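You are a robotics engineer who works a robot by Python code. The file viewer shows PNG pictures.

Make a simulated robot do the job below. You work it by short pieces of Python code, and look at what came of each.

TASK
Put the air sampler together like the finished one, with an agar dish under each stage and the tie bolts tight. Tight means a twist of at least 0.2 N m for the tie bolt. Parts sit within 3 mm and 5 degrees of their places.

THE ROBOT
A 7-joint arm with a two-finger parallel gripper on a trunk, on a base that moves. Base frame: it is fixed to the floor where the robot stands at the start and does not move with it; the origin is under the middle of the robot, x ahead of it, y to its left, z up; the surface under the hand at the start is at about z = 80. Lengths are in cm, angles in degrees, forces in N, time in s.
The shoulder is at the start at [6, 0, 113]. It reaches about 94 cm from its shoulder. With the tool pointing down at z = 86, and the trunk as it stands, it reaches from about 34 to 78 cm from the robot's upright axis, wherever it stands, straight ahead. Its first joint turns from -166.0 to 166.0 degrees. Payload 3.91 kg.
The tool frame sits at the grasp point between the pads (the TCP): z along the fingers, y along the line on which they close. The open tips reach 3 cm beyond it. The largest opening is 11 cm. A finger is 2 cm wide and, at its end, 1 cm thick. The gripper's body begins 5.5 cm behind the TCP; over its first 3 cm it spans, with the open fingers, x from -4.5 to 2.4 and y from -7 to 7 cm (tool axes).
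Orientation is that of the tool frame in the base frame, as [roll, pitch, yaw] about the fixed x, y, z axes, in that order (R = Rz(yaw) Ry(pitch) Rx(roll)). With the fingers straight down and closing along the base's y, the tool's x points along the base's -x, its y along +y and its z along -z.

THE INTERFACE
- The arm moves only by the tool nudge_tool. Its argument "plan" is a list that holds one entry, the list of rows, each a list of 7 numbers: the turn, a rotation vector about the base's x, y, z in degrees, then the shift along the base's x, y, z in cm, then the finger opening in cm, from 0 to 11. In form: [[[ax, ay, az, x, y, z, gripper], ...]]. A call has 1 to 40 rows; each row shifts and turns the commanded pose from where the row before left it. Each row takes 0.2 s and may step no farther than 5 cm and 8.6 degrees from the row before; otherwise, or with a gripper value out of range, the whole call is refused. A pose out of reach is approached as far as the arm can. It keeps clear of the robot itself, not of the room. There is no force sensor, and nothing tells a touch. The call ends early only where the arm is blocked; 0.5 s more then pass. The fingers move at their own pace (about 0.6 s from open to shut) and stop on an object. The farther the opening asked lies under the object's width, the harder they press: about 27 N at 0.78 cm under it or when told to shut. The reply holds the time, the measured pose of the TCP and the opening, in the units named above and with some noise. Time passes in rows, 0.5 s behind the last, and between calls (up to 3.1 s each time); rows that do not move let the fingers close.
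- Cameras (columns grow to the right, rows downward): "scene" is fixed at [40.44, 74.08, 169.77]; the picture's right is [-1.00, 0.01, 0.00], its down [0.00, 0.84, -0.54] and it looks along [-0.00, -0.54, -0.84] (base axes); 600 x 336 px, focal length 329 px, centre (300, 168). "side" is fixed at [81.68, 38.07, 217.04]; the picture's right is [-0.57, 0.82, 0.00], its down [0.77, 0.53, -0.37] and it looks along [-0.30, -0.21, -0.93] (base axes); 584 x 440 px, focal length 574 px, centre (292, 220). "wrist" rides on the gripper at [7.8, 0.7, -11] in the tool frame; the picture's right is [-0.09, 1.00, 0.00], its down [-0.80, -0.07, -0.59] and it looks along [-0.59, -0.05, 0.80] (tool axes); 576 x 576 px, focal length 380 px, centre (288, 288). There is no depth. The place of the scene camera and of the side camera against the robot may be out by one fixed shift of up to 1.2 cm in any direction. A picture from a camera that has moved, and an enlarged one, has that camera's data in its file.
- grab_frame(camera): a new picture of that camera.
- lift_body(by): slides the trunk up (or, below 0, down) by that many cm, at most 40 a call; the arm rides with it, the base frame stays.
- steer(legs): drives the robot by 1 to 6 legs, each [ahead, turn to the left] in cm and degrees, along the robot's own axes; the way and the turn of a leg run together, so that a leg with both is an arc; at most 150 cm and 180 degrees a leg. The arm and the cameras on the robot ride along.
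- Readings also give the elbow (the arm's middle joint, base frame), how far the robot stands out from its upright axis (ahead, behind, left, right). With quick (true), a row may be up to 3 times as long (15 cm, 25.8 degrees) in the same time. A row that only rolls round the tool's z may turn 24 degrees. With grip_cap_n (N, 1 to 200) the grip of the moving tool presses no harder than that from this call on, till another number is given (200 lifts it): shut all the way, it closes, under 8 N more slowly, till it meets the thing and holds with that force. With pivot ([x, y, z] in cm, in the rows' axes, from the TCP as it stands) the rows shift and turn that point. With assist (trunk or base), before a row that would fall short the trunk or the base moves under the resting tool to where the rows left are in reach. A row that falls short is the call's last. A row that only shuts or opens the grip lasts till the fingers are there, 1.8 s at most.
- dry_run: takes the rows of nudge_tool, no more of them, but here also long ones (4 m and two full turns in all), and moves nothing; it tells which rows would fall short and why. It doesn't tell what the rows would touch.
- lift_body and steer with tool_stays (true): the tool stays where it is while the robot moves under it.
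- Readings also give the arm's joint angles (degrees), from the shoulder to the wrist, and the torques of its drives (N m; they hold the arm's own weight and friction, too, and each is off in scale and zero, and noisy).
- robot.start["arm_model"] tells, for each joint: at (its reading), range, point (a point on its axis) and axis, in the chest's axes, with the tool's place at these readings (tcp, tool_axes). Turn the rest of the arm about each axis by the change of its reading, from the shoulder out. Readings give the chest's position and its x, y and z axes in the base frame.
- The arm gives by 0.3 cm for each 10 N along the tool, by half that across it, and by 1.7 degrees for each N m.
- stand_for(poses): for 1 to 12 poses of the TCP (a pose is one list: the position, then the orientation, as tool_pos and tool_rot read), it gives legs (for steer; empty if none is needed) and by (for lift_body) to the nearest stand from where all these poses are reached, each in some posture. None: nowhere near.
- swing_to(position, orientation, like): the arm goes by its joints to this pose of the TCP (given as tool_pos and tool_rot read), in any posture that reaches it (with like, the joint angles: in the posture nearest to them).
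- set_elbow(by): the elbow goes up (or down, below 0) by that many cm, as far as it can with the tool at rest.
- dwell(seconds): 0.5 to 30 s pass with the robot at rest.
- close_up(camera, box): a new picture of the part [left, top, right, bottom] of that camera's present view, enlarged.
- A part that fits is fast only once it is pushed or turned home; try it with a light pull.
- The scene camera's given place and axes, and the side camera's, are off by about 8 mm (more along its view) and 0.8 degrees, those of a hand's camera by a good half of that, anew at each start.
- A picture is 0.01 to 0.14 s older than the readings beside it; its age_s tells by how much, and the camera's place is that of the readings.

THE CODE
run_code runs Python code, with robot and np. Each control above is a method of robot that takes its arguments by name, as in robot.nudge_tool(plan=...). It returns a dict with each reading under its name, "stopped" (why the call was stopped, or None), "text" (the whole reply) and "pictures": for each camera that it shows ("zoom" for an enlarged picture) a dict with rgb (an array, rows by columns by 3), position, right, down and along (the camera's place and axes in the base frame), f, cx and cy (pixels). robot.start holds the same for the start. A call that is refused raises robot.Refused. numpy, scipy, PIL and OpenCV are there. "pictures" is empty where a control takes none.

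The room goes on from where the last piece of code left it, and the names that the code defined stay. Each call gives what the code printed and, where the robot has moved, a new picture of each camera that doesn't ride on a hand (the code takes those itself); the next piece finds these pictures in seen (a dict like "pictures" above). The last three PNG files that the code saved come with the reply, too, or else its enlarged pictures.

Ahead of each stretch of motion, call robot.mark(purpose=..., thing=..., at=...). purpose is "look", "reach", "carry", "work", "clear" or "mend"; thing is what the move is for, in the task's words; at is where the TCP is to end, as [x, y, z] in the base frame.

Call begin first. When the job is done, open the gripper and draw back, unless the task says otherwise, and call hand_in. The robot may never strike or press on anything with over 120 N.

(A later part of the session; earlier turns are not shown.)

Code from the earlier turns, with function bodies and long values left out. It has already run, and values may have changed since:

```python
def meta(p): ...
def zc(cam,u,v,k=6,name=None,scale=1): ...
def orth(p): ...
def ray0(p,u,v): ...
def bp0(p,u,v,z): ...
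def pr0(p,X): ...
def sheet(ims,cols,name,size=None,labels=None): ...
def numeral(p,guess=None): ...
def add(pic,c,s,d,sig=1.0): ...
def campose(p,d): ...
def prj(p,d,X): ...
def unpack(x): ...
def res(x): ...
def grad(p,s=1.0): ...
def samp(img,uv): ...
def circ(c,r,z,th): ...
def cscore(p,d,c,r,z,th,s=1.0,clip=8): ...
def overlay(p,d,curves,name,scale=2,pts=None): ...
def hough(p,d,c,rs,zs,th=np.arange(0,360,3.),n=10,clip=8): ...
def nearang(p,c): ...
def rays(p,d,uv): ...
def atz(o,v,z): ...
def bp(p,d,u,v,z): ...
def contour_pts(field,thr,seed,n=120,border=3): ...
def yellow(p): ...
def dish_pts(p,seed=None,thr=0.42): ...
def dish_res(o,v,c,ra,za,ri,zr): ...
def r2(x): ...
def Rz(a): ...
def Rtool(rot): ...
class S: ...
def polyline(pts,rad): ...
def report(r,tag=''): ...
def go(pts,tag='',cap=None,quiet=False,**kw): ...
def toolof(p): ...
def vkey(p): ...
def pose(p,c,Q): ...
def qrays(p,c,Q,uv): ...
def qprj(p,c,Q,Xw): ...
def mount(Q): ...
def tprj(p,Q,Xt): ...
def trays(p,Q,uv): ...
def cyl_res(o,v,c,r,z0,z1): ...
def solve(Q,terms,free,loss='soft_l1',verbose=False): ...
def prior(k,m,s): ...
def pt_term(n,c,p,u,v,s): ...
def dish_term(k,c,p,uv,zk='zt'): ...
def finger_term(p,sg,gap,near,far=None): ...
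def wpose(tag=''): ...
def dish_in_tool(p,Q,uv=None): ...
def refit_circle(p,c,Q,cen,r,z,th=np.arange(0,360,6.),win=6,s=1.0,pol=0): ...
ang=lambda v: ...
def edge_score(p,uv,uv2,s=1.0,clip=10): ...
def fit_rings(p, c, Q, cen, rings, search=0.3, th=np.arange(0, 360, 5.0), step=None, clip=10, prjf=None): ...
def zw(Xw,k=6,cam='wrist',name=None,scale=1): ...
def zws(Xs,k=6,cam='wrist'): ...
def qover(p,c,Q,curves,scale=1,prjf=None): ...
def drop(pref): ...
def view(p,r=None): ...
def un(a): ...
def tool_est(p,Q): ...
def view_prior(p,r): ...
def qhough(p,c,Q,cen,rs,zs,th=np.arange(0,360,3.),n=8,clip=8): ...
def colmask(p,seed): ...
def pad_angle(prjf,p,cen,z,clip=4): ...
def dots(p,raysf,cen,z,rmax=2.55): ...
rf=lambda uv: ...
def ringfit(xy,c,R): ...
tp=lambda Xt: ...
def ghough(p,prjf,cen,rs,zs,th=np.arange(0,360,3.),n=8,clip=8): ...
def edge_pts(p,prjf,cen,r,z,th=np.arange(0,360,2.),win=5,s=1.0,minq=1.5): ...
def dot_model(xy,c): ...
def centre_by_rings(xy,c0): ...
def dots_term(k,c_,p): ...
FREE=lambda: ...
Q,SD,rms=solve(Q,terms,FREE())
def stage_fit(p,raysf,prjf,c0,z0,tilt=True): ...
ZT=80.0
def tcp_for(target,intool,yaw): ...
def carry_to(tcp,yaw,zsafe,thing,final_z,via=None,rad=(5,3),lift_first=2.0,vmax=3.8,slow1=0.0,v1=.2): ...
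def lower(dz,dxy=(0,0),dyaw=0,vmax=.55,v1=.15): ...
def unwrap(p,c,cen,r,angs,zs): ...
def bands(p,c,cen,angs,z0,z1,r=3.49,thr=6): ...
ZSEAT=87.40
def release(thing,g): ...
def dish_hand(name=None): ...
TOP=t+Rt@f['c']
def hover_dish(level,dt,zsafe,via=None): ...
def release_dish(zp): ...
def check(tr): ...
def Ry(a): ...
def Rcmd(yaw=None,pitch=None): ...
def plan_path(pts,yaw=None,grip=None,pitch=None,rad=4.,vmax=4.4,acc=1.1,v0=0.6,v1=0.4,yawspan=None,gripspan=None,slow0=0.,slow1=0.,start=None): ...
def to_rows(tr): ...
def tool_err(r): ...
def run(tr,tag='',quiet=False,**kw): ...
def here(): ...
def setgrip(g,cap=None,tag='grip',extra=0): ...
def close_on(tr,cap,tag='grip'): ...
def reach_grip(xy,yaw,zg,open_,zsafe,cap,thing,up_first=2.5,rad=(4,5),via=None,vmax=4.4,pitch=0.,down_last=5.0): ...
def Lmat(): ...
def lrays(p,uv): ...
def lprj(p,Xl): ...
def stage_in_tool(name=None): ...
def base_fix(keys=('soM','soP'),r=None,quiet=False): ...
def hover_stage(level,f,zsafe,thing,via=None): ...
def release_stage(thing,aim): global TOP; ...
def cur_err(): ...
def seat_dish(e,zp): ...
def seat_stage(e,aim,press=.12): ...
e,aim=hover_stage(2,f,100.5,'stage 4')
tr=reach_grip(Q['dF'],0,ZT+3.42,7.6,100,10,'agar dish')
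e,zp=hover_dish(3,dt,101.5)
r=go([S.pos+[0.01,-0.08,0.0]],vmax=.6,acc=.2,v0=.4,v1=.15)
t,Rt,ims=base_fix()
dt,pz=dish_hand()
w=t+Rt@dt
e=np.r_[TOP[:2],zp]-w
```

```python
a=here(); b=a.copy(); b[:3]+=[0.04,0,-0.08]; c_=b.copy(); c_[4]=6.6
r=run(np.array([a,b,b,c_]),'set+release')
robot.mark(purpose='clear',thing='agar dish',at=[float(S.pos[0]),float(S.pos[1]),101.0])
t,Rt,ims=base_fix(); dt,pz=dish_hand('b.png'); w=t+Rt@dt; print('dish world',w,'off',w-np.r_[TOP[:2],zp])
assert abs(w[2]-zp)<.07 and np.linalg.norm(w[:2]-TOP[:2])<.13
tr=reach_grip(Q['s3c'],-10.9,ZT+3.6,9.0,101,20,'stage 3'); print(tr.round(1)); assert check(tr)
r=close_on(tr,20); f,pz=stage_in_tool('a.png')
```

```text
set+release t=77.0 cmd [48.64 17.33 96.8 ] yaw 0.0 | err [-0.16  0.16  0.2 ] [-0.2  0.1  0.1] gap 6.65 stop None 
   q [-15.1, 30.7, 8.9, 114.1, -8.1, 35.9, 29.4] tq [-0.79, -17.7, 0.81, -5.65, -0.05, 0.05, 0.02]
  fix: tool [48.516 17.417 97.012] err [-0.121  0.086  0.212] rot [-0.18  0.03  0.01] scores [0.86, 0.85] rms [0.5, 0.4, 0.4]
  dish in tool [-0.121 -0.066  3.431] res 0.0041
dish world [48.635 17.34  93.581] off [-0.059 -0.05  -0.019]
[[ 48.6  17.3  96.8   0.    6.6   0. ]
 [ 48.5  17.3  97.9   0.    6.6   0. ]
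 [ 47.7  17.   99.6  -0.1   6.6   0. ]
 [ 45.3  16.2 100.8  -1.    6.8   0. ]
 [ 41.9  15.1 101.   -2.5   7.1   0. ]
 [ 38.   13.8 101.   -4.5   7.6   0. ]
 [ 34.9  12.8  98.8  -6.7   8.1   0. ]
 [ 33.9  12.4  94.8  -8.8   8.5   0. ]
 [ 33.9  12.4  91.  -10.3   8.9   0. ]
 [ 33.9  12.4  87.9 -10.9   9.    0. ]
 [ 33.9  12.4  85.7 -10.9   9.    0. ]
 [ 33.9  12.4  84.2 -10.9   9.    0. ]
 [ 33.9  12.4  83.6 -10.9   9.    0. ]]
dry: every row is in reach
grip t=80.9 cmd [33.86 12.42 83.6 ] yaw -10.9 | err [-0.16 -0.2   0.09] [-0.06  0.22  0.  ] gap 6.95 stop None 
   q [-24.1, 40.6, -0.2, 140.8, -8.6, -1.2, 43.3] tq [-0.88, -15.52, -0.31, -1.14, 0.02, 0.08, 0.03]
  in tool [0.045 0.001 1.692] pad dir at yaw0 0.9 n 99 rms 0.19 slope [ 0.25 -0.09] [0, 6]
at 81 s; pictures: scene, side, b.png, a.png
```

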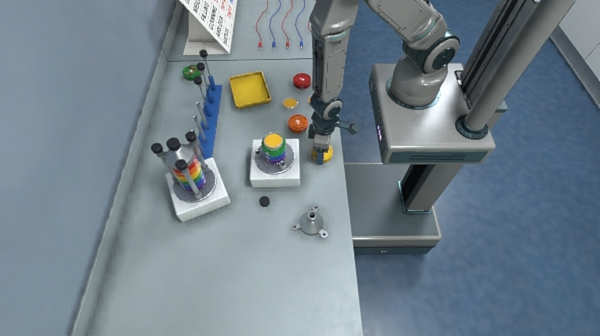

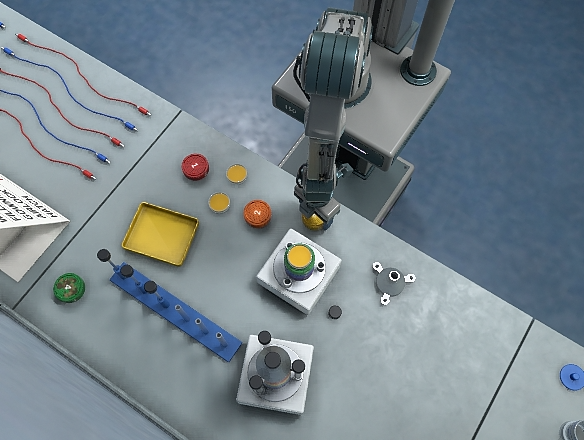

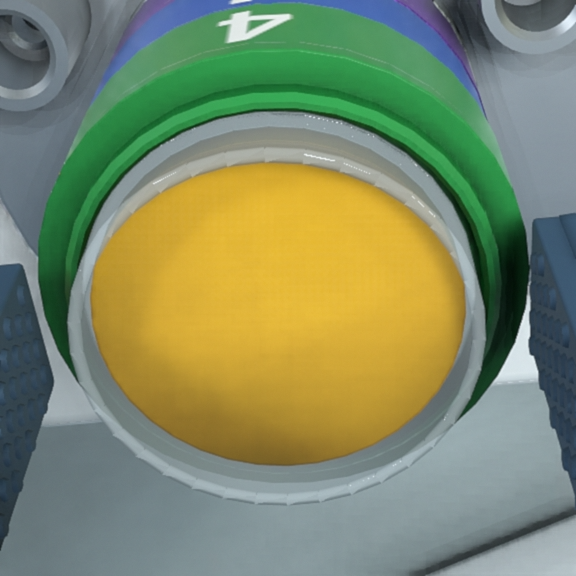

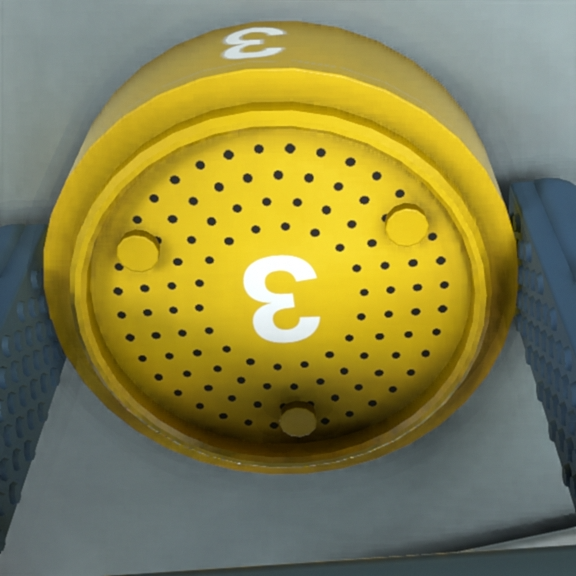

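```python
BIAS=np.array([-0.07,0.04,0.15])
def hover_stage(level,f,zsafe,thing,via=None):
    zp=ZSEAT+2*level+2.02; yaw=Q['psi']-f['rel']
    aim=np.r_[(TOP[:2]+Q['cb'])/2,zp]
    goal=tcp_for(aim,f['c'],yaw)
    tr=carry_to(goal-BIAS+[0,0,1.85],yaw,zsafe,thing,goal[2],via=via,slow1=.4,v1=.2)
    assert check(tr)
    r=run(tr,'hover')
    t,Rt,ims=base_fix(); f,pz=stage_in_tool(); w=t+Rt@f['t']; e=aim-w; print('stage world',w,'to go',e)
    sheet(ims+[pz['rgb'],zw(np.r_[Q['cb'],zp],6,'scene')['rgb']],2,'a.png',400)
    return e,aim
def hover_dish(level,dt,zsafe,via=None):
    zp=ZSEAT+2*level+0.2
    goal=tcp_for([*TOP[:2],zp],dt,0.)
    tr=carry_to(goal-BIAS+[0,0,0.75],0.,zsafe,'agar dish',goal[2],via=via,slow1=.4,v1=.2)
    assert check(tr)
    r=run(tr,'hover')
    t,Rt,ims=base_fix(); dt,pz=dish_hand(); w=t+Rt@dt; e=np.r_[TOP[:2],zp]-w; print('dish world',w,'to go',e)
    sheet(ims+[pz['rgb'],zw(np.r_[Q['cb'],zp],6,'scene')['rgb']],2,'a.png',400)
    return e,zp
e,aim=hover_stage(3,f,102.5,'stage 3')
```

```text
dry: every row is in reach
hover t=84.6 cmd [48.82 17.36 98.81] yaw 0.2 | err [-0.27 -0.02  0.06] [-0.1  -0.   -0.28] gap 6.95 stop None 
   q [-13.0, 29.1, 11.3, 113.3, -9.0, 38.6, 30.1] tq [-0.23, -18.18, 1.22, -5.89, 0.06, 0.03, -0.02]
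  fix: tool [48.654 17.327 98.802] err [-0.167 -0.035 -0.01 ] rot [-0.14  0.08 -0.27] scores [0.84, 0.87] rms [0.5, 0.2, 0.2]
  in tool [0.044 0.001 1.694] pad dir at yaw0 0.9 n 98 rms 0.19 slope [ 0.25 -0.09] [0, 6]
stage world [48.607 17.325 97.108] to go [ 0.098  0.079 -1.688]
at 85 s; pictures: scene, side, a.png
```

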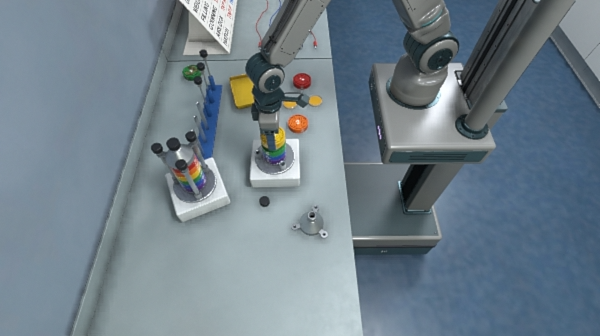

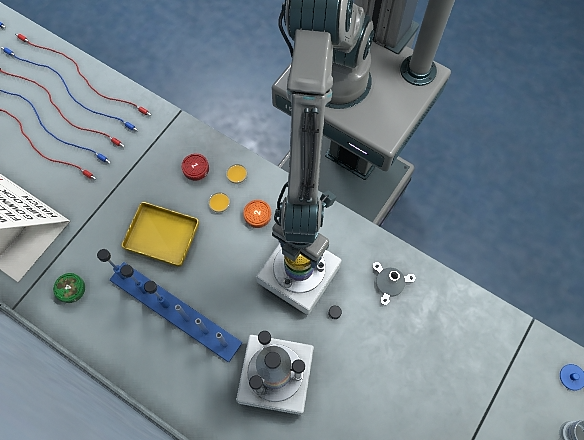

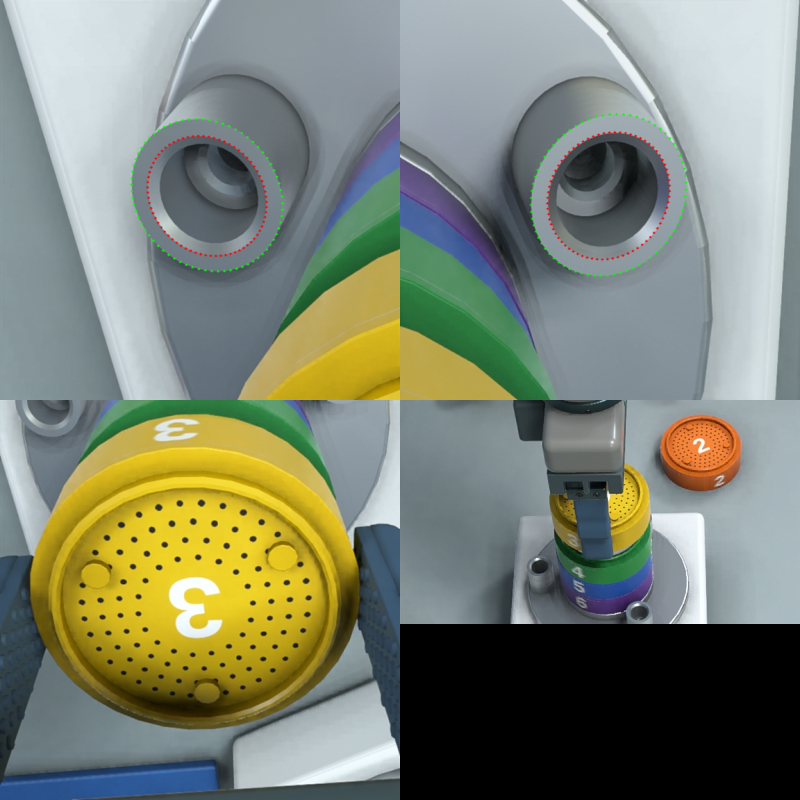

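```python
EF=np.array([-0.08,0.01])
e=seat_stage(e,aim,press=.2)
```

```text
t=86.2 cmd [48.85 17.41 96.92] yaw 0.2 | err [-0.23  0.1   0.22] [-0.1  -0.    0.12] gap 6.95 stop None 
   q [-13.4, 31.0, 10.9, 113.7, -9.6, 36.3, 30.2] tq [-0.53, -17.11, 1.26, -5.61, -0.09, 0.1, -0.01]
  fix: tool [48.645 17.437 97.126] err [-0.208  0.029  0.202] rot [-0.1   0.06  0.11] scores [0.85, 0.88] rms [0.3, 0.0, 0.0]
  in tool [0.042 0.001 1.694] pad dir at yaw0 0.9 n 98 rms 0.17 slope [ 0.19 -0.12] [0, 6]
stage world [48.6   17.434 95.431] to go [ 0.104 -0.03  -0.011]
at 86 s; pictures: scene, side, b.png
```

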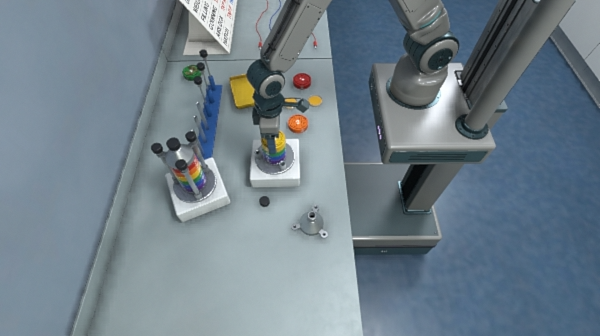

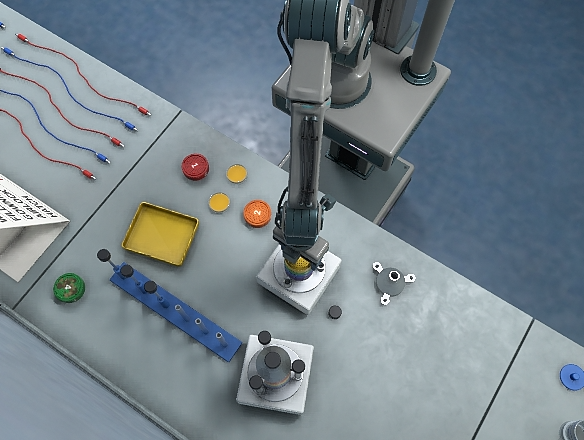

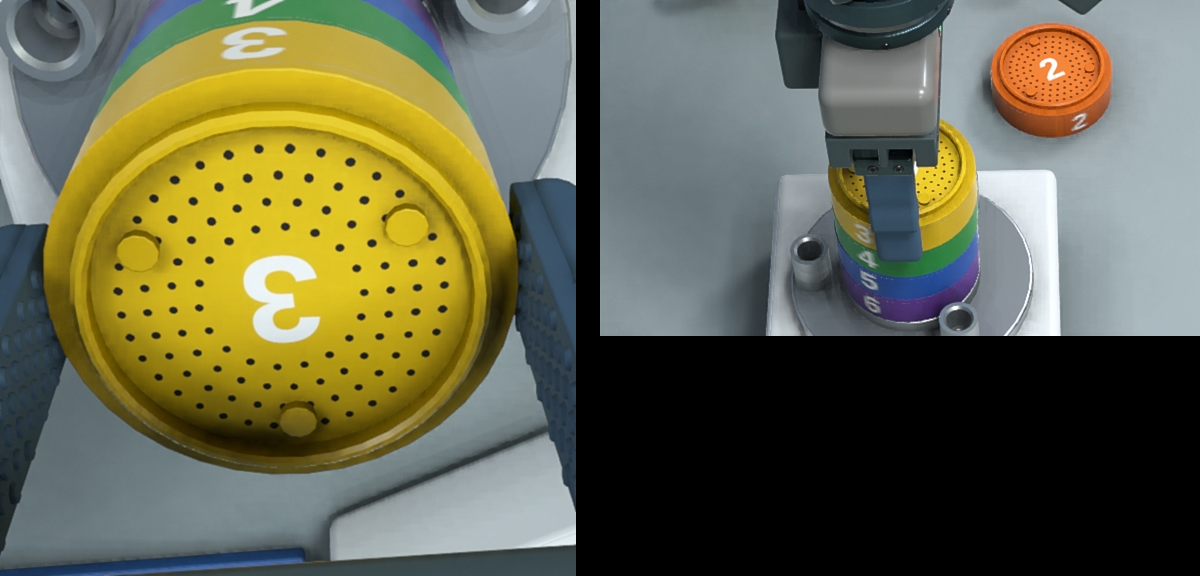

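```python
print([l[3]['robot x, y, heading'] for l in S.log[::4]],[l[3]['chest position'] for l in S.log[::4]])
def release_stage(thing,aim,nudge=None):
    global TOP
    if nudge is None: r=release(thing,8.2)
    else:
        a=here(); b=a.copy(); b[:3]+=nudge; c_=b.copy(); c_[4]=8.2
        r=run(np.array([a,b,b,b,c_]),'centre+release')
        robot.mark(purpose='clear',thing=thing,at=[float(x) for x in S.pos])
    t,Rt,ims=base_fix(); f,pz=stage_in_tool(); TOP=t+Rt@f['t']; print('stage world',TOP,'off',TOP-np.r_[Q['cb'],aim[2]])
    assert abs(TOP[2]-aim[2])<.1
release_stage('stage 3',aim,[0.1,-0.01,0.03])
```

```text
[[-0.02, -0.06, -0.2], [-0.02, -0.06, -0.2], [-0.02, -0.06, -0.2], [-0.02, -0.06, -0.2], [-0.02, -0.06, -0.2], [-0.02, -0.06, -0.2], [-0.02, -0.06, -0.2], [-0.02, -0.06, -0.2], [-0.02, -0.06, -0.2]] [[-0.09, 0.06, 112.86], [-0.11, 0.05, 112.87], [0.01, -0.04, 113.01], [0.08, 0.01, 113.0], [0.08, 0.02, 112.98], [-0.01, 0.04, 112.91], [-0.01, 0.03, 112.9], [-0.1, 0.01, 112.88], [-0.09, 0.02, 112.88]]
centre+release t=87.2 cmd [48.95 17.4  96.95] yaw 0.2 | err [-0.2   0.13  0.03] [-0.    0.2   0.22] gap 8.15 stop None 
   q [-13.4, 31.3, 10.9, 113.4, -9.6, 36.3, 30.2] tq [-0.89, -17.94, 0.85, -5.55, -0.06, -0.03, 0.06]
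  fix: tool [48.811 17.459 97.001] err [-0.143  0.061  0.047] rot [-0.05  0.17  0.21] scores [0.85, 0.88] rms [0.5, 0.2, 0.2]
  in tool [ 0.141 -0.012  1.573] pad dir at yaw0 0.9 n 98 rms 0.18 slope [ 0.2  -0.14] [0, 6]
stage world [48.665 17.445 95.428] off [-0.051  0.027  0.008]
at 87 s; pictures: scene, side, 322_zoom.png, 323_zoom.png, 324_zoom.png
```

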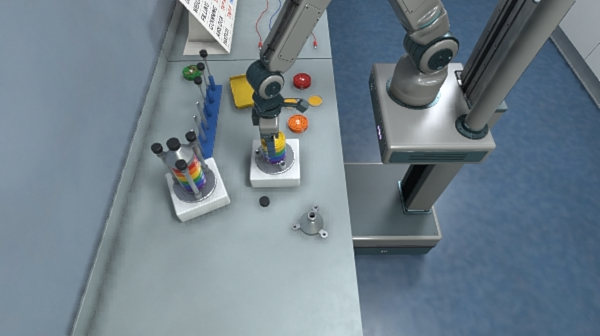

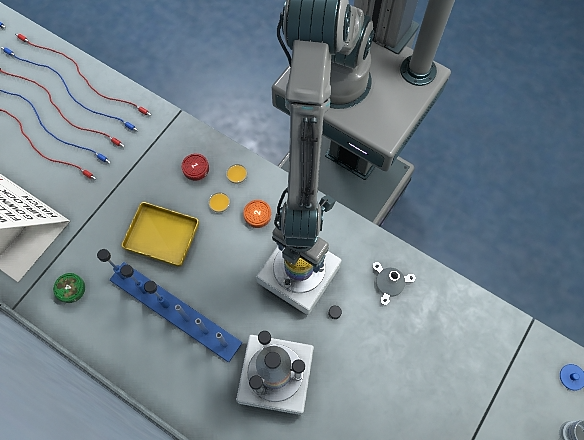

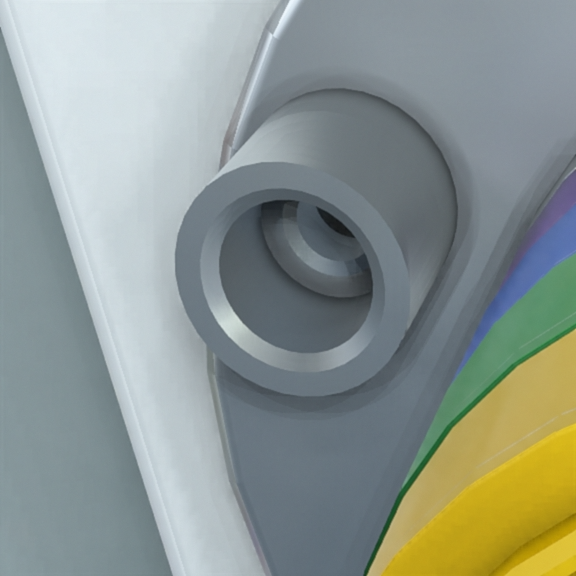

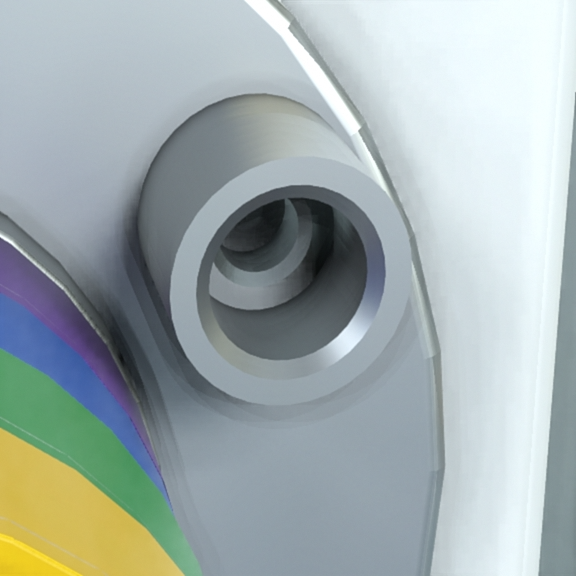

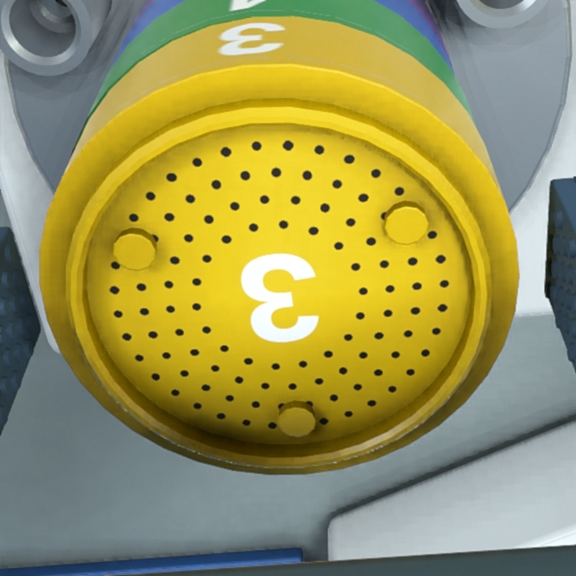

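```python
def report(r,tag=''):
    dp,e=tool_err(r)
    print(tag,'t=%.1f'%r['time'],'cmd',S.pos.round(2),'yaw %.1f'%S.yaw,'| err',dp.round(2),e.round(2),'gap',r['finger_gap'],'stop',r['stopped'],'chest',r['chest position'],'\n   q',r['joint angles'],'tq',r['joint torques'])
for l in S.log:
    if abs(l[0][0]-48.7)<.6: print(round(l[3]['time']),l[3]['chest position'],(np.array(l[3]['tool_pos'])-l[0]).round(2),end=' ; ')
print()
BIAS=np.array([-0.14,0.04,0.08])
tr=reach_grip(Q['dB']+[.1,0],0,ZT+3.42,7.6,102,10,'agar dish'); assert check(tr)
r=close_on(tr,10); dt,pz=dish_hand()
assert abs(dt[0])<.4 and 3.3<dt[2]<3.75 and 5.25<r['finger_gap']<5.55
e,zp=hover_dish(4,dt,103.5)
```

```text
10 [-0.1, 0.05, 112.86] [-0.02  0.16 -0.02] ; 11 [-0.11, 0.05, 112.87] [0.02 0.1  0.21] ; 11 [-0.1, 0.04, 112.86] [-0.05  0.05 -0.06] ; 12 [-0.1, 0.04, 112.86] [-0.06  0.07 -0.09] ; 20 [0.01, -0.04, 113.01] [-0.12 -0.07  0.11] ; 21 [-0.02, -0.05, 113.02] [-0.03 -0.01  0.15] ; 21 [-0.02, -0.03, 113.01] [-0.02 -0.05  0.05] ; 30 [0.08, 0.01, 113.0] [-0.08 -0.03  0.14] ; 31 [0.08, -0.01, 113.0] [0.02 0.02 0.13] ; 31 [0.08, 0.01, 113.0] [ 0.03 -0.02  0.11] ; 40 [0.08, 0.02, 112.98] [0.02 0.03 0.  ] ; 42 [0.05, -0.0, 112.99] [ 0.05 -0.02  0.2 ] ; 42 [0.07, 0.01, 112.98] [ 0.11 -0.04  0.18] ; 51 [-0.01, 0.04, 112.91] [-0.09  0.02  0.07] ; 52 [-0.0, 0.04, 112.91] [-0.13  0.01  0.13] ; 53 [-0.01, 0.04, 112.91] [-0.08 -0.02  0.26] ; 62 [-0.01, 0.03, 112.9] [-0.09  0.08  0.11] ; 64 [-0.03, 0.03, 112.91] [-0.1   0.06  0.31] ; 64 [-0.02, 0.03, 112.89] [-0.26  0.05  0.  ] ; 75 [-0.1, 0.01, 112.88] [ 0.05 -0.09  0.11] ; 76 [-0.12, -0.01, 112.89] [-0.05  0.12  0.18] ; 76 [-0.09, 0.02, 112.87] [-0.15  0.06  0.25] ; 77 [-0.1, 0.02, 112.88] [-0.16  0.16  0.2 ] ; 85 [-0.11, -0.04, 112.96] [-0.27 -0.02  0.06]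 ; 86 [-0.11, -0.04, 112.96] [-0.23  0.1   0.22] ; 87 [-0.12, -0.04, 112.96] [-0.2   0.13  0.03] ; 
dry: every row is in reach
grip t=93.0 cmd [ 44.58 -10.25  83.42] yaw 0.0 | err [-0.35  0.13  0.12] [-0.1  0.1  0.4] gap 5.37 stop None chest [-0.12, -0.05, 112.96] 
   q [16.6, 44.3, 2.0, 124.6, -7.2, 11.3, -8.4] tq [-1.03, -18.51, 0.2, -2.43, 0.01, 0.01, 0.04]
  dish in tool [-0.125  0.001  3.488] res 0.0035
dry: every row is in reach
hover t=97.1 cmd [48.68 17.4  99.76] yaw 0.0 | err [-0.12  0.01  0.12] [-0.   0.3 -0. ] gap 5.37 stop None chest [-0.1, -0.03, 112.96] 
   q [-11.2, 28.1, 13.5, 113.1, -9.8, 40.1, 30.7] tq [-0.8, -17.25, 0.83, -6.01, -0.08, -0.04, 0.03]
  fix: tool [48.566 17.338 99.839] err [-0.113 -0.066  0.081] rot [-0.05  0.25  0.01] scores [0.85, 0.88] rms [0.3, 0.2, 0.2]
  dish in tool [-0.131 -0.001  3.495] res 0.0032
dish world [48.682 17.334 96.344] to go [-0.018  0.111 -0.744]
at 97 s; pictures: scene, side, a.png
```

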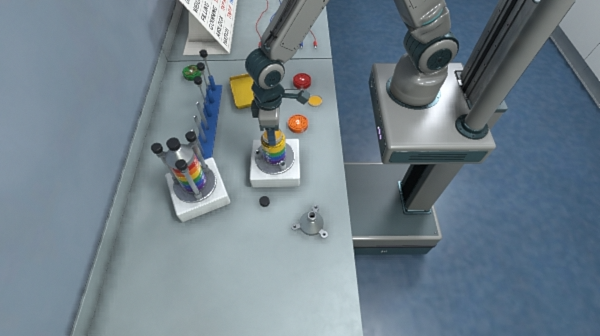

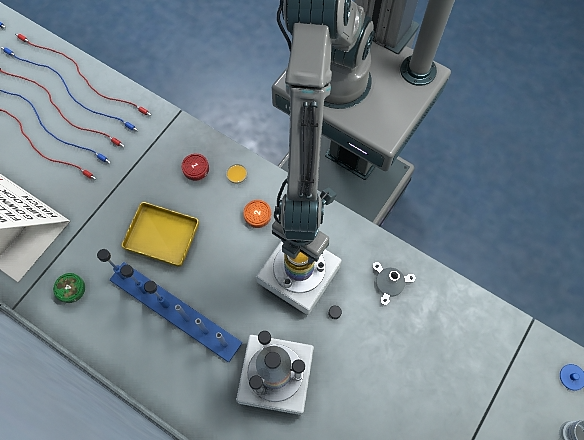

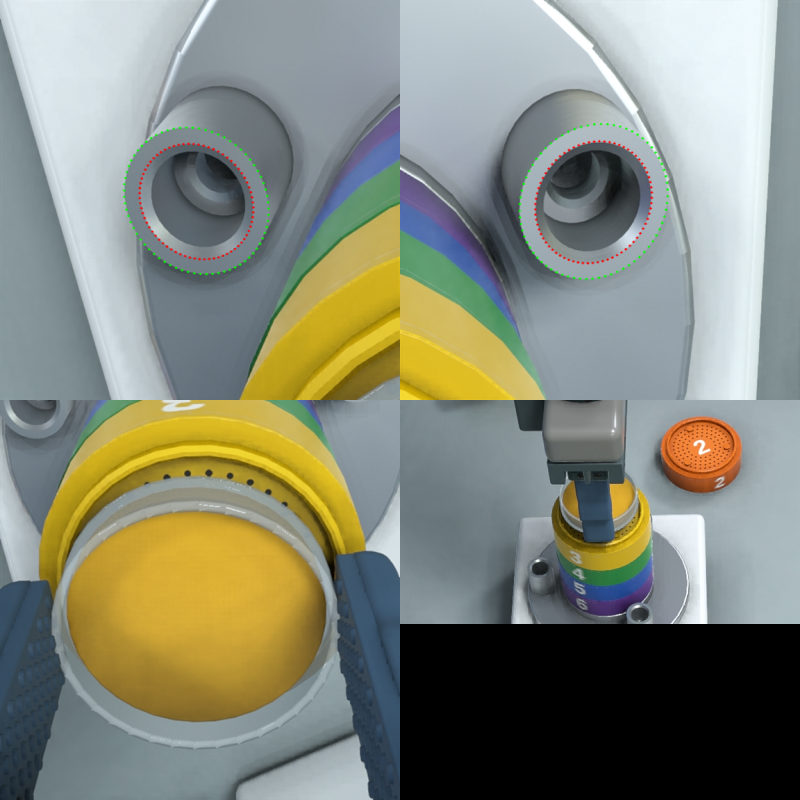

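```python
EF=np.array([-0.14,0.03])
e[2]-=0.04
e=seat_dish(e,zp)
assert abs(e[2])<.06 and np.linalg.norm(e[:2])<.1
release_dish(zp)
tr=reach_grip(Q['s2c']+[.15,0],56.5,ZT+3.6,9.0,103,20,'stage 2'); assert check(tr)
r=close_on(tr,20); f,pz=stage_in_tool('a.png')
```

```text
t=98.2 cmd [48.7  17.43 98.95] yaw 0.0 | err [ 0.   -0.    0.34] [-0.   0.2  0.1] gap 5.37 stop None chest [-0.14, -0.04, 112.97] 
   q [-11.5, 28.9, 13.2, 113.1, -10.1, 39.2, 31.0] tq [-0.84, -16.16, 0.68, -5.71, -0.16, -0.21, 0.04]
  fix: tool [48.651 17.406 99.166] err [-0.046 -0.028  0.212] rot [-0.08  0.18  0.06] scores [0.85, 0.87] rms [0.6, 0.3, 0.2]
  dish in tool [-0.121  0.002  3.476] res 0.0041
dish world [48.761 17.402 95.69 ] to go [-0.096  0.042 -0.09 ]
Traceback (most recent call last):
  File "code54", line 5, in <module>
    assert abs(e[2])<.06 and np.linalg.norm(e[:2])<.1
           ^^^^^^^^^^^^^^^^^^^^^^^^^^^^^^^^^^^^^^^^^^
AssertionError
at 98 s; pictures: scene, side, b.png
```

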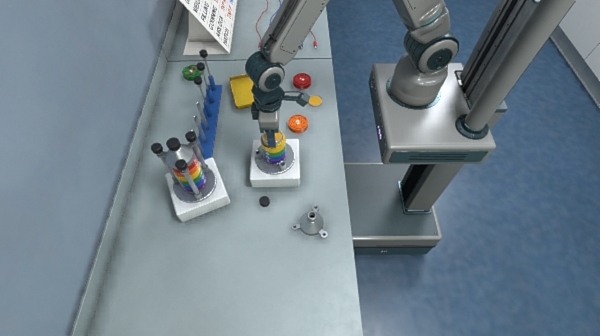

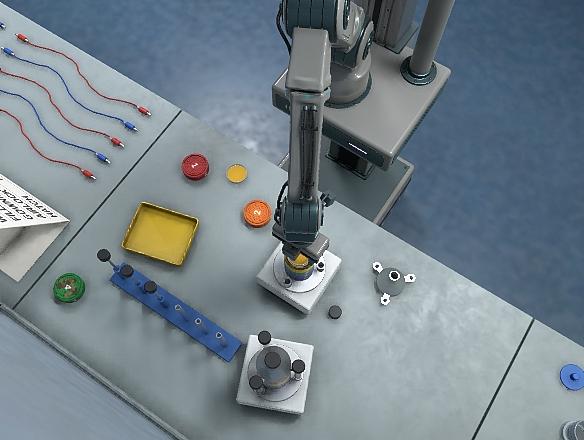

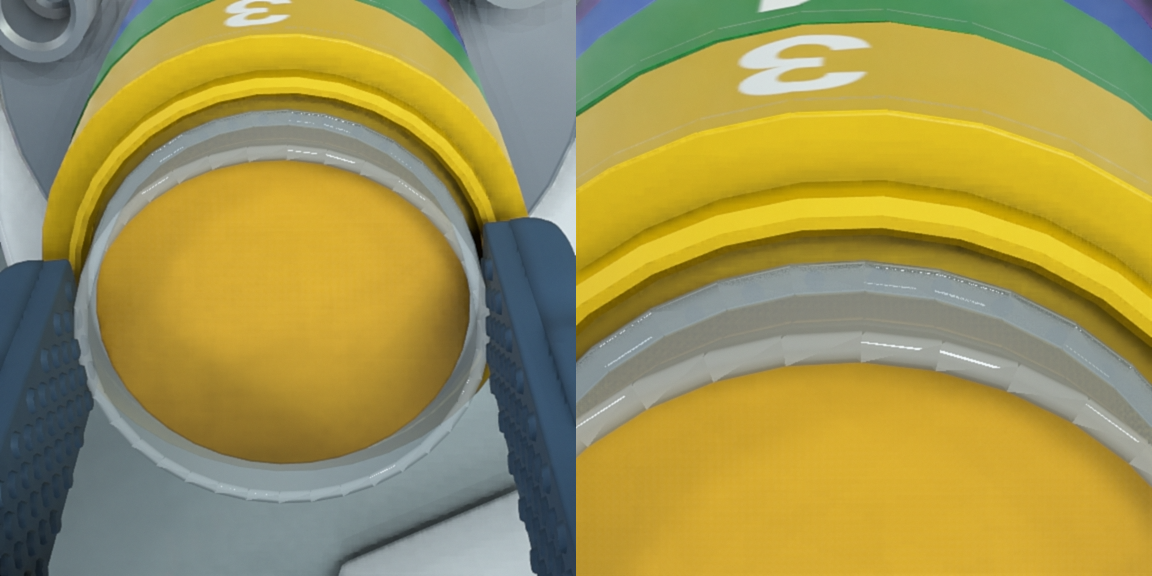

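```python
r=go([S.pos+[-0.05,0.03,0.0]],vmax=.6,acc=.2,v0=.4,v1=.15)
t,Rt,ims=base_fix(); dt,pz=dish_hand(); w=t+Rt@dt; e=np.r_[TOP[:2],zp]-w; print('dish world',w,'to go',e)
assert abs(e[2])<.09 and np.linalg.norm(e[:2])<.09
release_dish(zp)
tr=reach_grip(Q['s2c']+[.15,0],56.5,ZT+3.6,9.0,103,20,'stage 2'); assert check(tr)
r=close_on(tr,20); f,pz=stage_in_tool('a.png')
```

```text
t=98.8 cmd [48.65 17.46 98.95] yaw 0.0 | err [-0.01  0.02  0.12] [-0.   0.3  0.1] gap 5.37 stop None chest [-0.12, -0.03, 112.96] 
   q [-11.6, 29.0, 13.2, 113.1, -10.1, 39.3, 31.0] tq [-0.26, -18.0, 1.29, -5.59, 0.05, -0.09, -0.02]
  fix: tool [48.635 17.487 99.085] err [-0.012  0.023  0.13 ] rot [-0.03  0.29  0.06] scores [0.85, 0.9] rms [0.3, 0.1, 0.1]
  dish in tool [-0.114  0.002  3.461] res 0.0049
dish world [48.732 17.487 95.623] to go [-0.067 -0.043 -0.023]
release t=99.4 cmd [48.65 17.46 98.95] yaw 0.0 | err [-0.03  0.01  0.1 ] [-0.   0.3  0.1] gap 6.57 stop None chest [-0.11, -0.04, 112.96] 
   q [-11.6, 29.0, 13.2, 113.2, -10.1, 39.2, 31.0] tq [-0.7, -17.79, 1.1, -5.5, -0.03, -0.03, 0.04]
  fix: tool [48.619 17.471 99.063] err [-0.028  0.007  0.109] rot [-0.02  0.27  0.05] scores [0.86, 0.87] rms [0.3, 0.1, 0.1]
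  dish in tool [-0.14  -0.012  3.446] res 0.0040
dish world [48.742 17.458 95.617] off [0.078 0.014 0.017]
dry: every row is in reach
grip t=104.0 cmd [41.76 -0.17 83.6 ] yaw 56.5 | err [-0.41  0.17  0.24] [-0.08  0.06 -0.1 ] gap 6.9 stop None chest [-0.11, -0.04, 112.97] 
   q [4.2, 42.0, 4.4, 132.4, -27.8, 6.5, -29.7] tq [-0.8, -17.1, 0.51, -1.77, 0.0, 0.08, 0.03]
  in tool [-0.005  0.002  1.782] pad dir at yaw0 1.5 n 98 rms 0.21 slope [0.1 0. ] [0, 6]
at 104 s; pictures: scene, side, a.png
```

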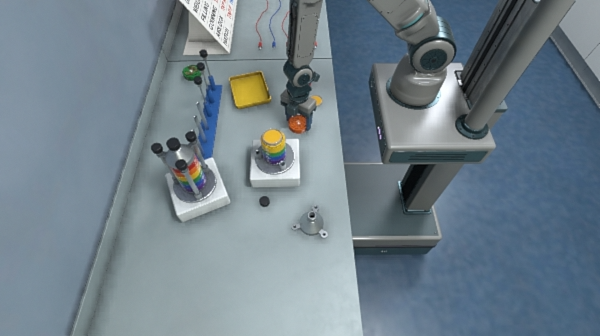

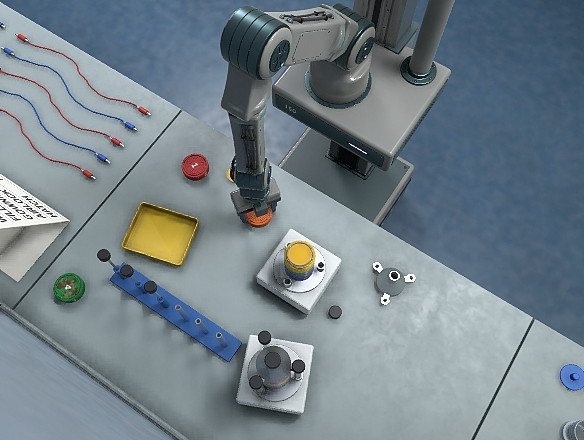

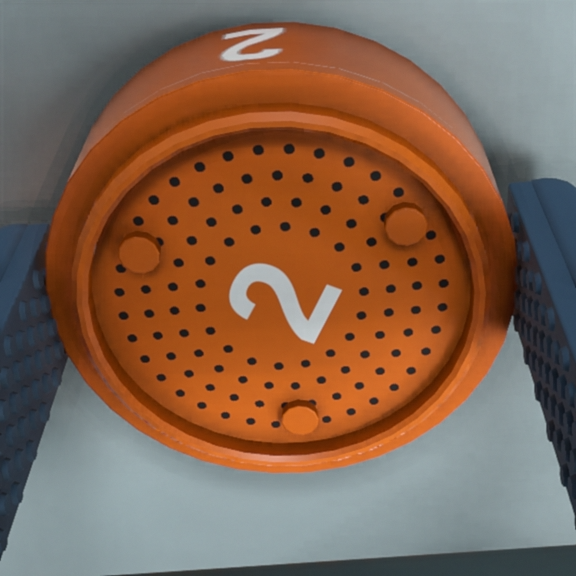

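```python
BIAS=np.array([-0.08,0.0,0.1])
e,aim=hover_stage(4,f,104.5,'stage 2')
```

```text
dry: every row is in reach
hover t=107.8 cmd [ 48.76  17.43 100.95] yaw -0.4 | err [ 0.07 -0.1   0.12] [0.1  0.1  0.12] gap 6.9 stop None chest [-0.11, -0.03, 112.96] 
   q [-10.1, 27.0, 14.6, 112.5, -9.6, 41.7, 30.7] tq [-1.01, -16.8, 1.0, -6.13, -0.12, -0.06, 0.07]
  fix: tool [ 48.759  17.358 101.063] err [-0.006 -0.071  0.111] rot [0.12 0.13 0.1 ] scores [0.84, 0.9] rms [0.5, 0.3, 0.2]
  in tool [-0.009  0.001  1.782] pad dir at yaw0 1.5 n 98 rms 0.20 slope [ 0.11 -0.  ] [0, 6]
stage world [48.764 17.363 99.281] to go [-0.074  0.068 -1.861]
at 108 s; pictures: scene, side, a.png
```

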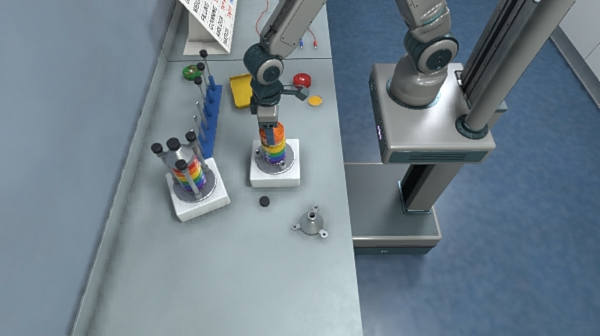

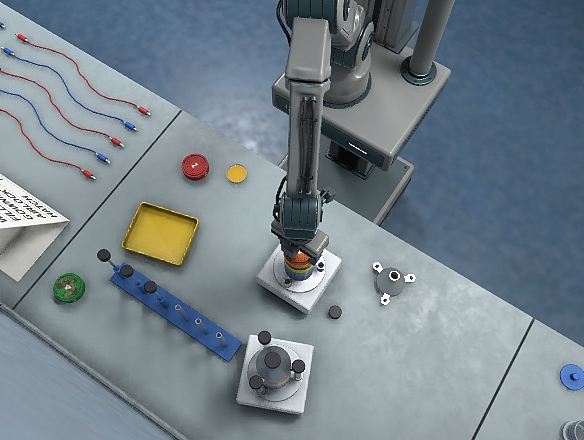

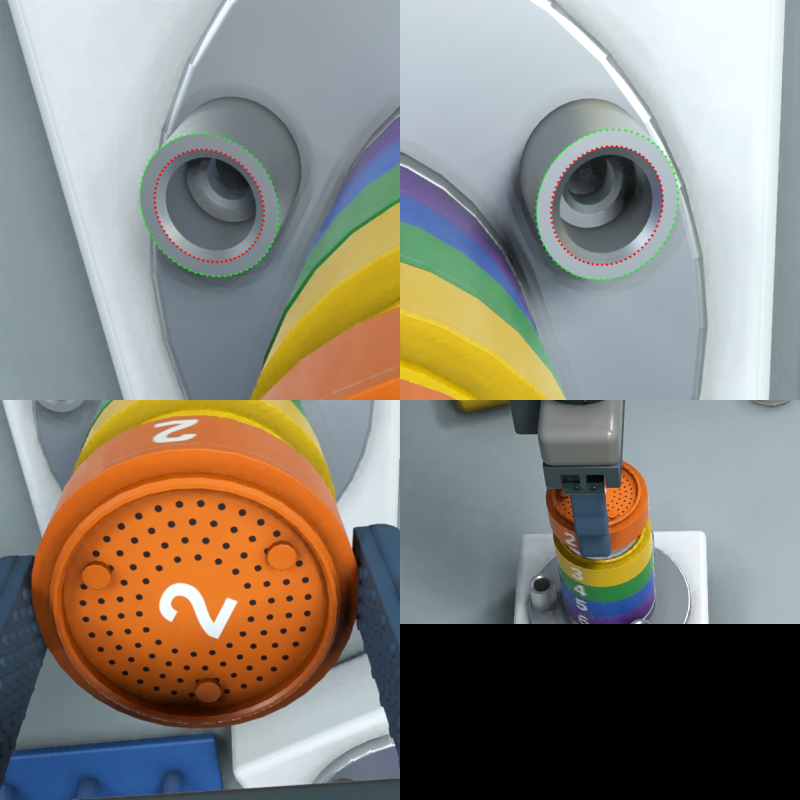

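```python
EF=np.array([-0.03,-0.01])
e=seat_stage(e,aim,press=.15)
assert abs(e[2])<.06 and np.linalg.norm(e[:2])<.08
release_stage('stage 2',aim)
tr=reach_grip(Q['dA']+[.25,-.1],0,ZT+3.32,7.6,104,10,'agar dish'); assert check(tr)
r=close_on(tr,10); dt,pz=dish_hand('a.png')
```

```text
t=109.1 cmd [48.71 17.45 98.94] yaw -0.4 | err [-0.06 -0.18  0.24] [0.   0.1  0.12] gap 6.9 stop None chest [-0.13, -0.04, 112.97] 
   q [-10.8, 28.9, 13.9, 113.2, -10.4, 39.1, 31.4] tq [-0.61, -16.43, 1.57, -4.37, 0.09, 0.12, 0.03]
  fix: tool [48.716 17.321 99.199] err [ 0.007 -0.13   0.258] rot [0.04 0.06 0.08] scores [0.85, 0.88] rms [0.5, 0.4, 0.3]
  in tool [-0.008  0.002  1.779] pad dir at yaw0 1.5 n 98 rms 0.21 slope [0.11 0.02] [0, 6]
stage world [48.722 17.324 97.42 ] to go [-0.032  0.106  0.   ]
Traceback (most recent call last):
  File "code57", line 4, in <module>
    assert abs(e[2])<.06 and np.linalg.norm(e[:2])<.08
           ^^^^^^^^^^^^^^^^^^^^^^^^^^^^^^^^^^^^^^^^^^^
AssertionError
at 109 s; pictures: scene, side, b.png
```

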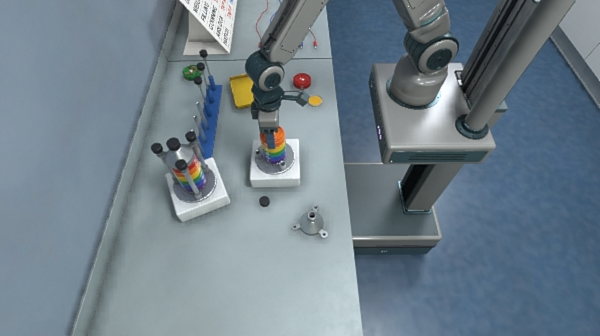

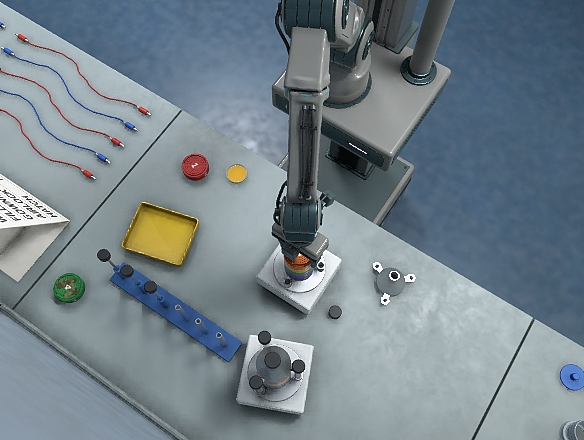

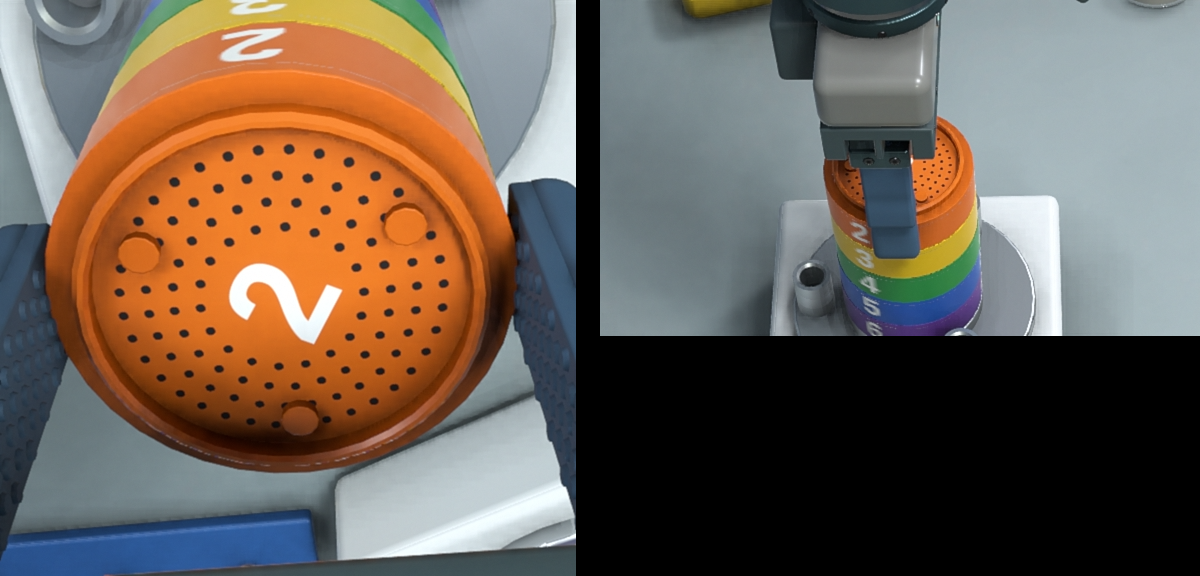

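```python
release_stage('stage 2',aim,[0.0,0.07,0.05])
tr=reach_grip(Q['dA']+[.25,-.1],0,ZT+3.32,7.6,104,10,'agar dish'); assert check(tr)
r=close_on(tr,10); dt,pz=dish_hand('a.png')
```

```text
centre+release t=110.2 cmd [48.71 17.52 98.99] yaw -0.4 | err [-0.1  -0.15 -0.12] [0.   0.2  0.32] gap 8.21 stop None chest [-0.12, -0.04, 112.96] 
   q [-11.0, 29.1, 13.8, 113.3, -10.6, 38.8, 31.6] tq [-0.11, -17.74, 1.53, -5.59, 0.07, -0.03, -0.02]
  fix: tool [48.655 17.387 98.966] err [-0.054 -0.134 -0.025] rot [0.02 0.11 0.2 ] scores [0.84, 0.86] rms [0.6, 0.3, 0.3]
  in tool [-0.018 -0.015  1.55 ] pad dir at yaw0 1.5 n 95 rms 0.20 slope [ 0.11 -0.01] [0, 6]
stage world [48.67  17.372 97.416] off [-0.045 -0.045 -0.004]
dry: every row is in reach
grip t=116.0 cmd [ 35.6  -11.49  83.32] yaw 0.0 | err [ 0.01 -0.09  0.1 ] [ 0.1 -0.3 -0.1] gap 5.45 stop None chest [-0.12, -0.05, 112.96] 
   q [21.8, 41.6, 0.3, 138.5, -4.1, -0.2, -17.4] tq [-0.85, -16.4, 0.04, -0.9, 0.0, -0.02, 0.01]
  dish in tool [ 0.323 -0.002  3.437] res 0.0034
at 116 s; pictures: scene, side, a.png
```

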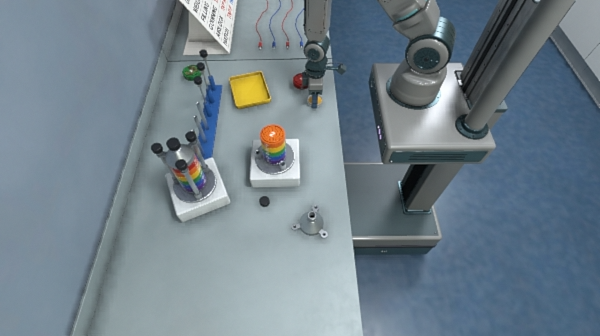

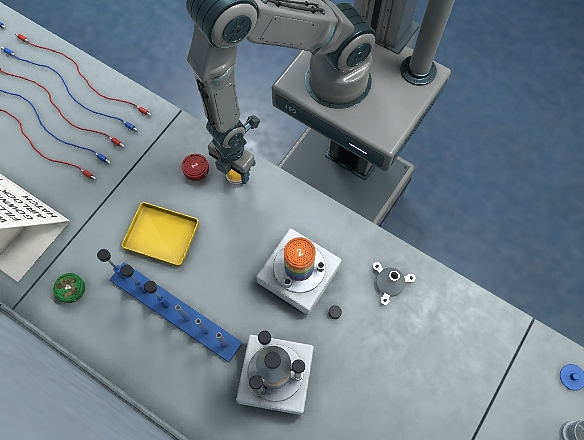

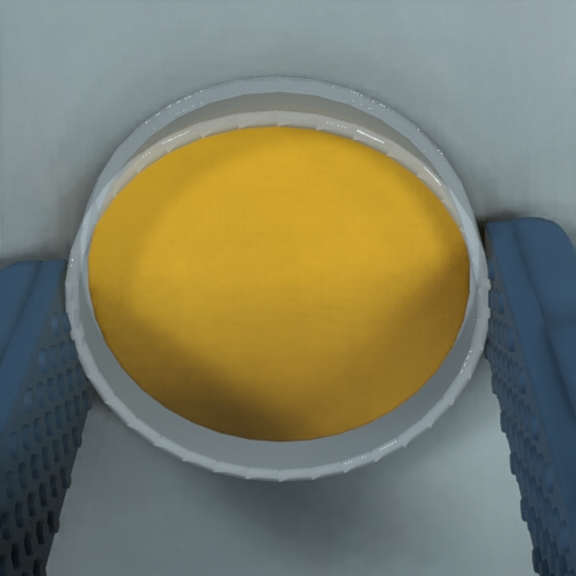

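```python
BIAS=np.array([-0.04,-0.07,0.08])
e,zp=hover_dish(5,dt,105.5)
```

```text
dry: every row is in reach
hover t=120.7 cmd [ 49.03  17.44 101.71] yaw 0.0 | err [-0.27  0.06  0.21] [-0.2  0.1 -0.2] gap 5.42 stop None chest [0.0, 0.07, 112.91] 
   q [-7.7, 26.5, 18.0, 111.9, -11.8, 43.4, 32.7] tq [-0.5, -17.41, 1.31, -5.94, -0.06, -0.07, 0.03]
  fix: tool [ 48.783  17.43  101.871] err [-0.251 -0.014  0.165] rot [-0.2   0.09 -0.19] scores [0.85, 0.89] rms [0.6, 0.5, 0.5]
  dish in tool [ 0.318 -0.004  3.438] res 0.0031
dish world [48.459 17.415 98.434] to go [ 0.211 -0.043 -0.834]
at 121 s; pictures: scene, side, a.png
```

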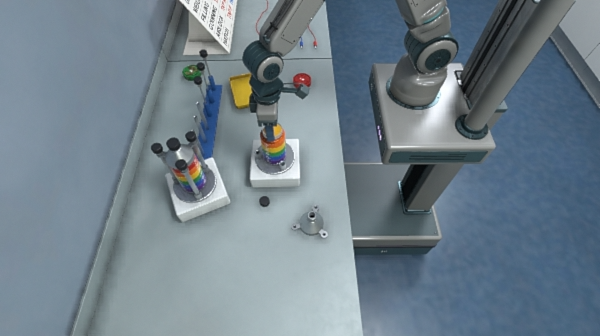

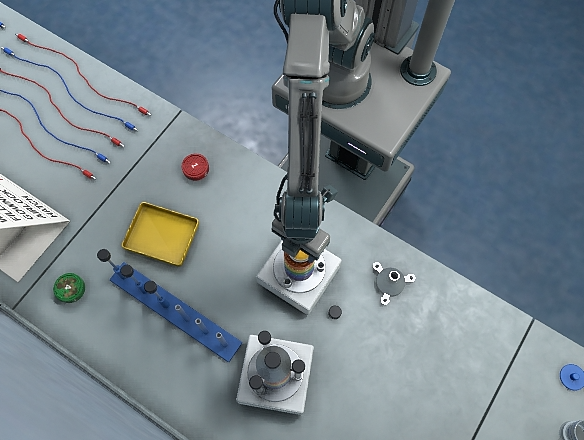

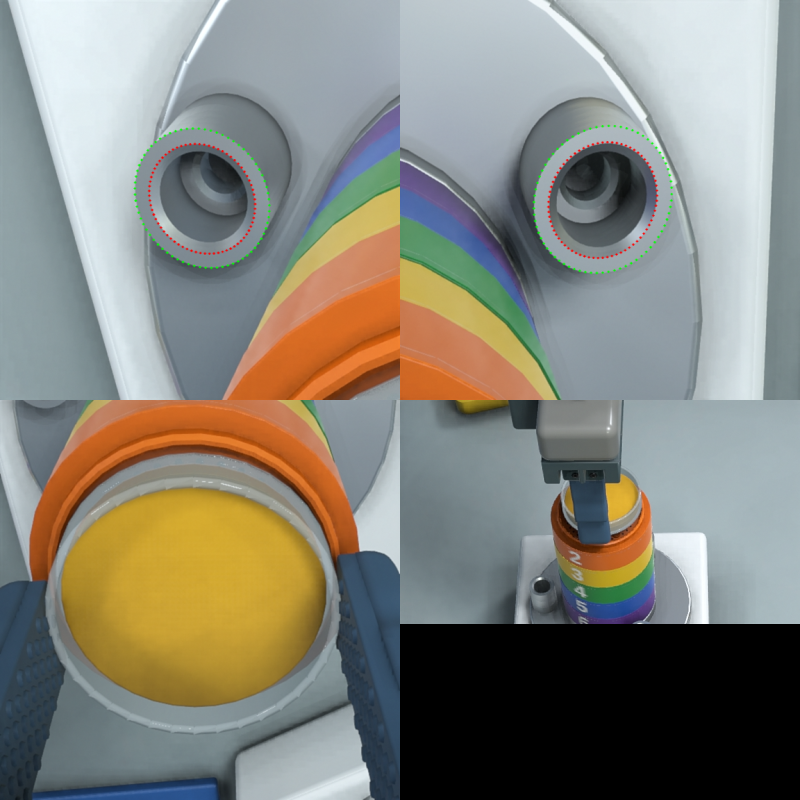

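```python
DRIFT=np.array([0.04,-0.02])
def seat_dish(e,zp):
    d=e[:2]+0.2*(Q['cb']-TOP[:2])-DRIFT
    r=lower(-e[2]+0.05,d,vmax=.3,v1=.12)
    t,Rt,ims=base_fix(); dt,pz=dish_hand(); w=t+Rt@dt; e=np.r_[TOP[:2],zp]-w; print('dish world',w,'to go',e)
    sheet([pz['rgb'],zc('wrist',281,190,6)['rgb']],2,'b.png')
    return e
def seat_stage(e,aim,press=.15):
    r=lower(-e[2]+press,e[:2]-DRIFT)
    t,Rt,ims=base_fix(); f,pz=stage_in_tool(); w=t+Rt@f['t']; e=aim-w; print('stage world',w,'to go',e)
    sheet([pz['rgb'],zw(aim,6,'scene')['rgb']],2,'b.png')
    return e
e=seat_dish(e-[0.015,0,0],zp)
assert abs(e[2])<.07 and np.linalg.norm(e[:2])<.095
release_dish(zp)
tr=reach_grip(Q['s1c']+[.1,0],29.3,ZT+3.6,9.0,105,20,'stage 1'); assert check(tr)
r=close_on(tr,20); f,pz=stage_in_tool('a.png')
```

```text
t=121.8 cmd [ 49.2   17.43 100.82] yaw 0.0 | err [-0.09 -0.13  0.22] [-0.2  0.1 -0.2] gap 5.42 stop None chest [0.01, 0.07, 112.91] 
   q [-7.8, 27.7, 17.6, 111.7, -12.3, 42.5, 32.8] tq [-0.64, -17.19, 1.29, -6.45, -0.02, -0.06, 0.0]
  fix: tool [ 49.091  17.381 101.045] err [-0.107 -0.049  0.223] rot [-0.25  0.09 -0.15] scores [0.85, 0.89] rms [0.3, 0.1, 0.0]
  dish in tool [ 0.319 -0.004  3.436] res 0.0031
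dish world [48.768 17.363 97.609] to go [-0.098  0.009 -0.009]
Traceback (most recent call last):
  File "code60", line 15, in <module>
    assert abs(e[2])<.07 and np.linalg.norm(e[:2])<.095
           ^^^^^^^^^^^^^^^^^^^^^^^^^^^^^^^^^^^^^^^^^^^^
AssertionError
at 122 s; pictures: scene, side, b.png
```

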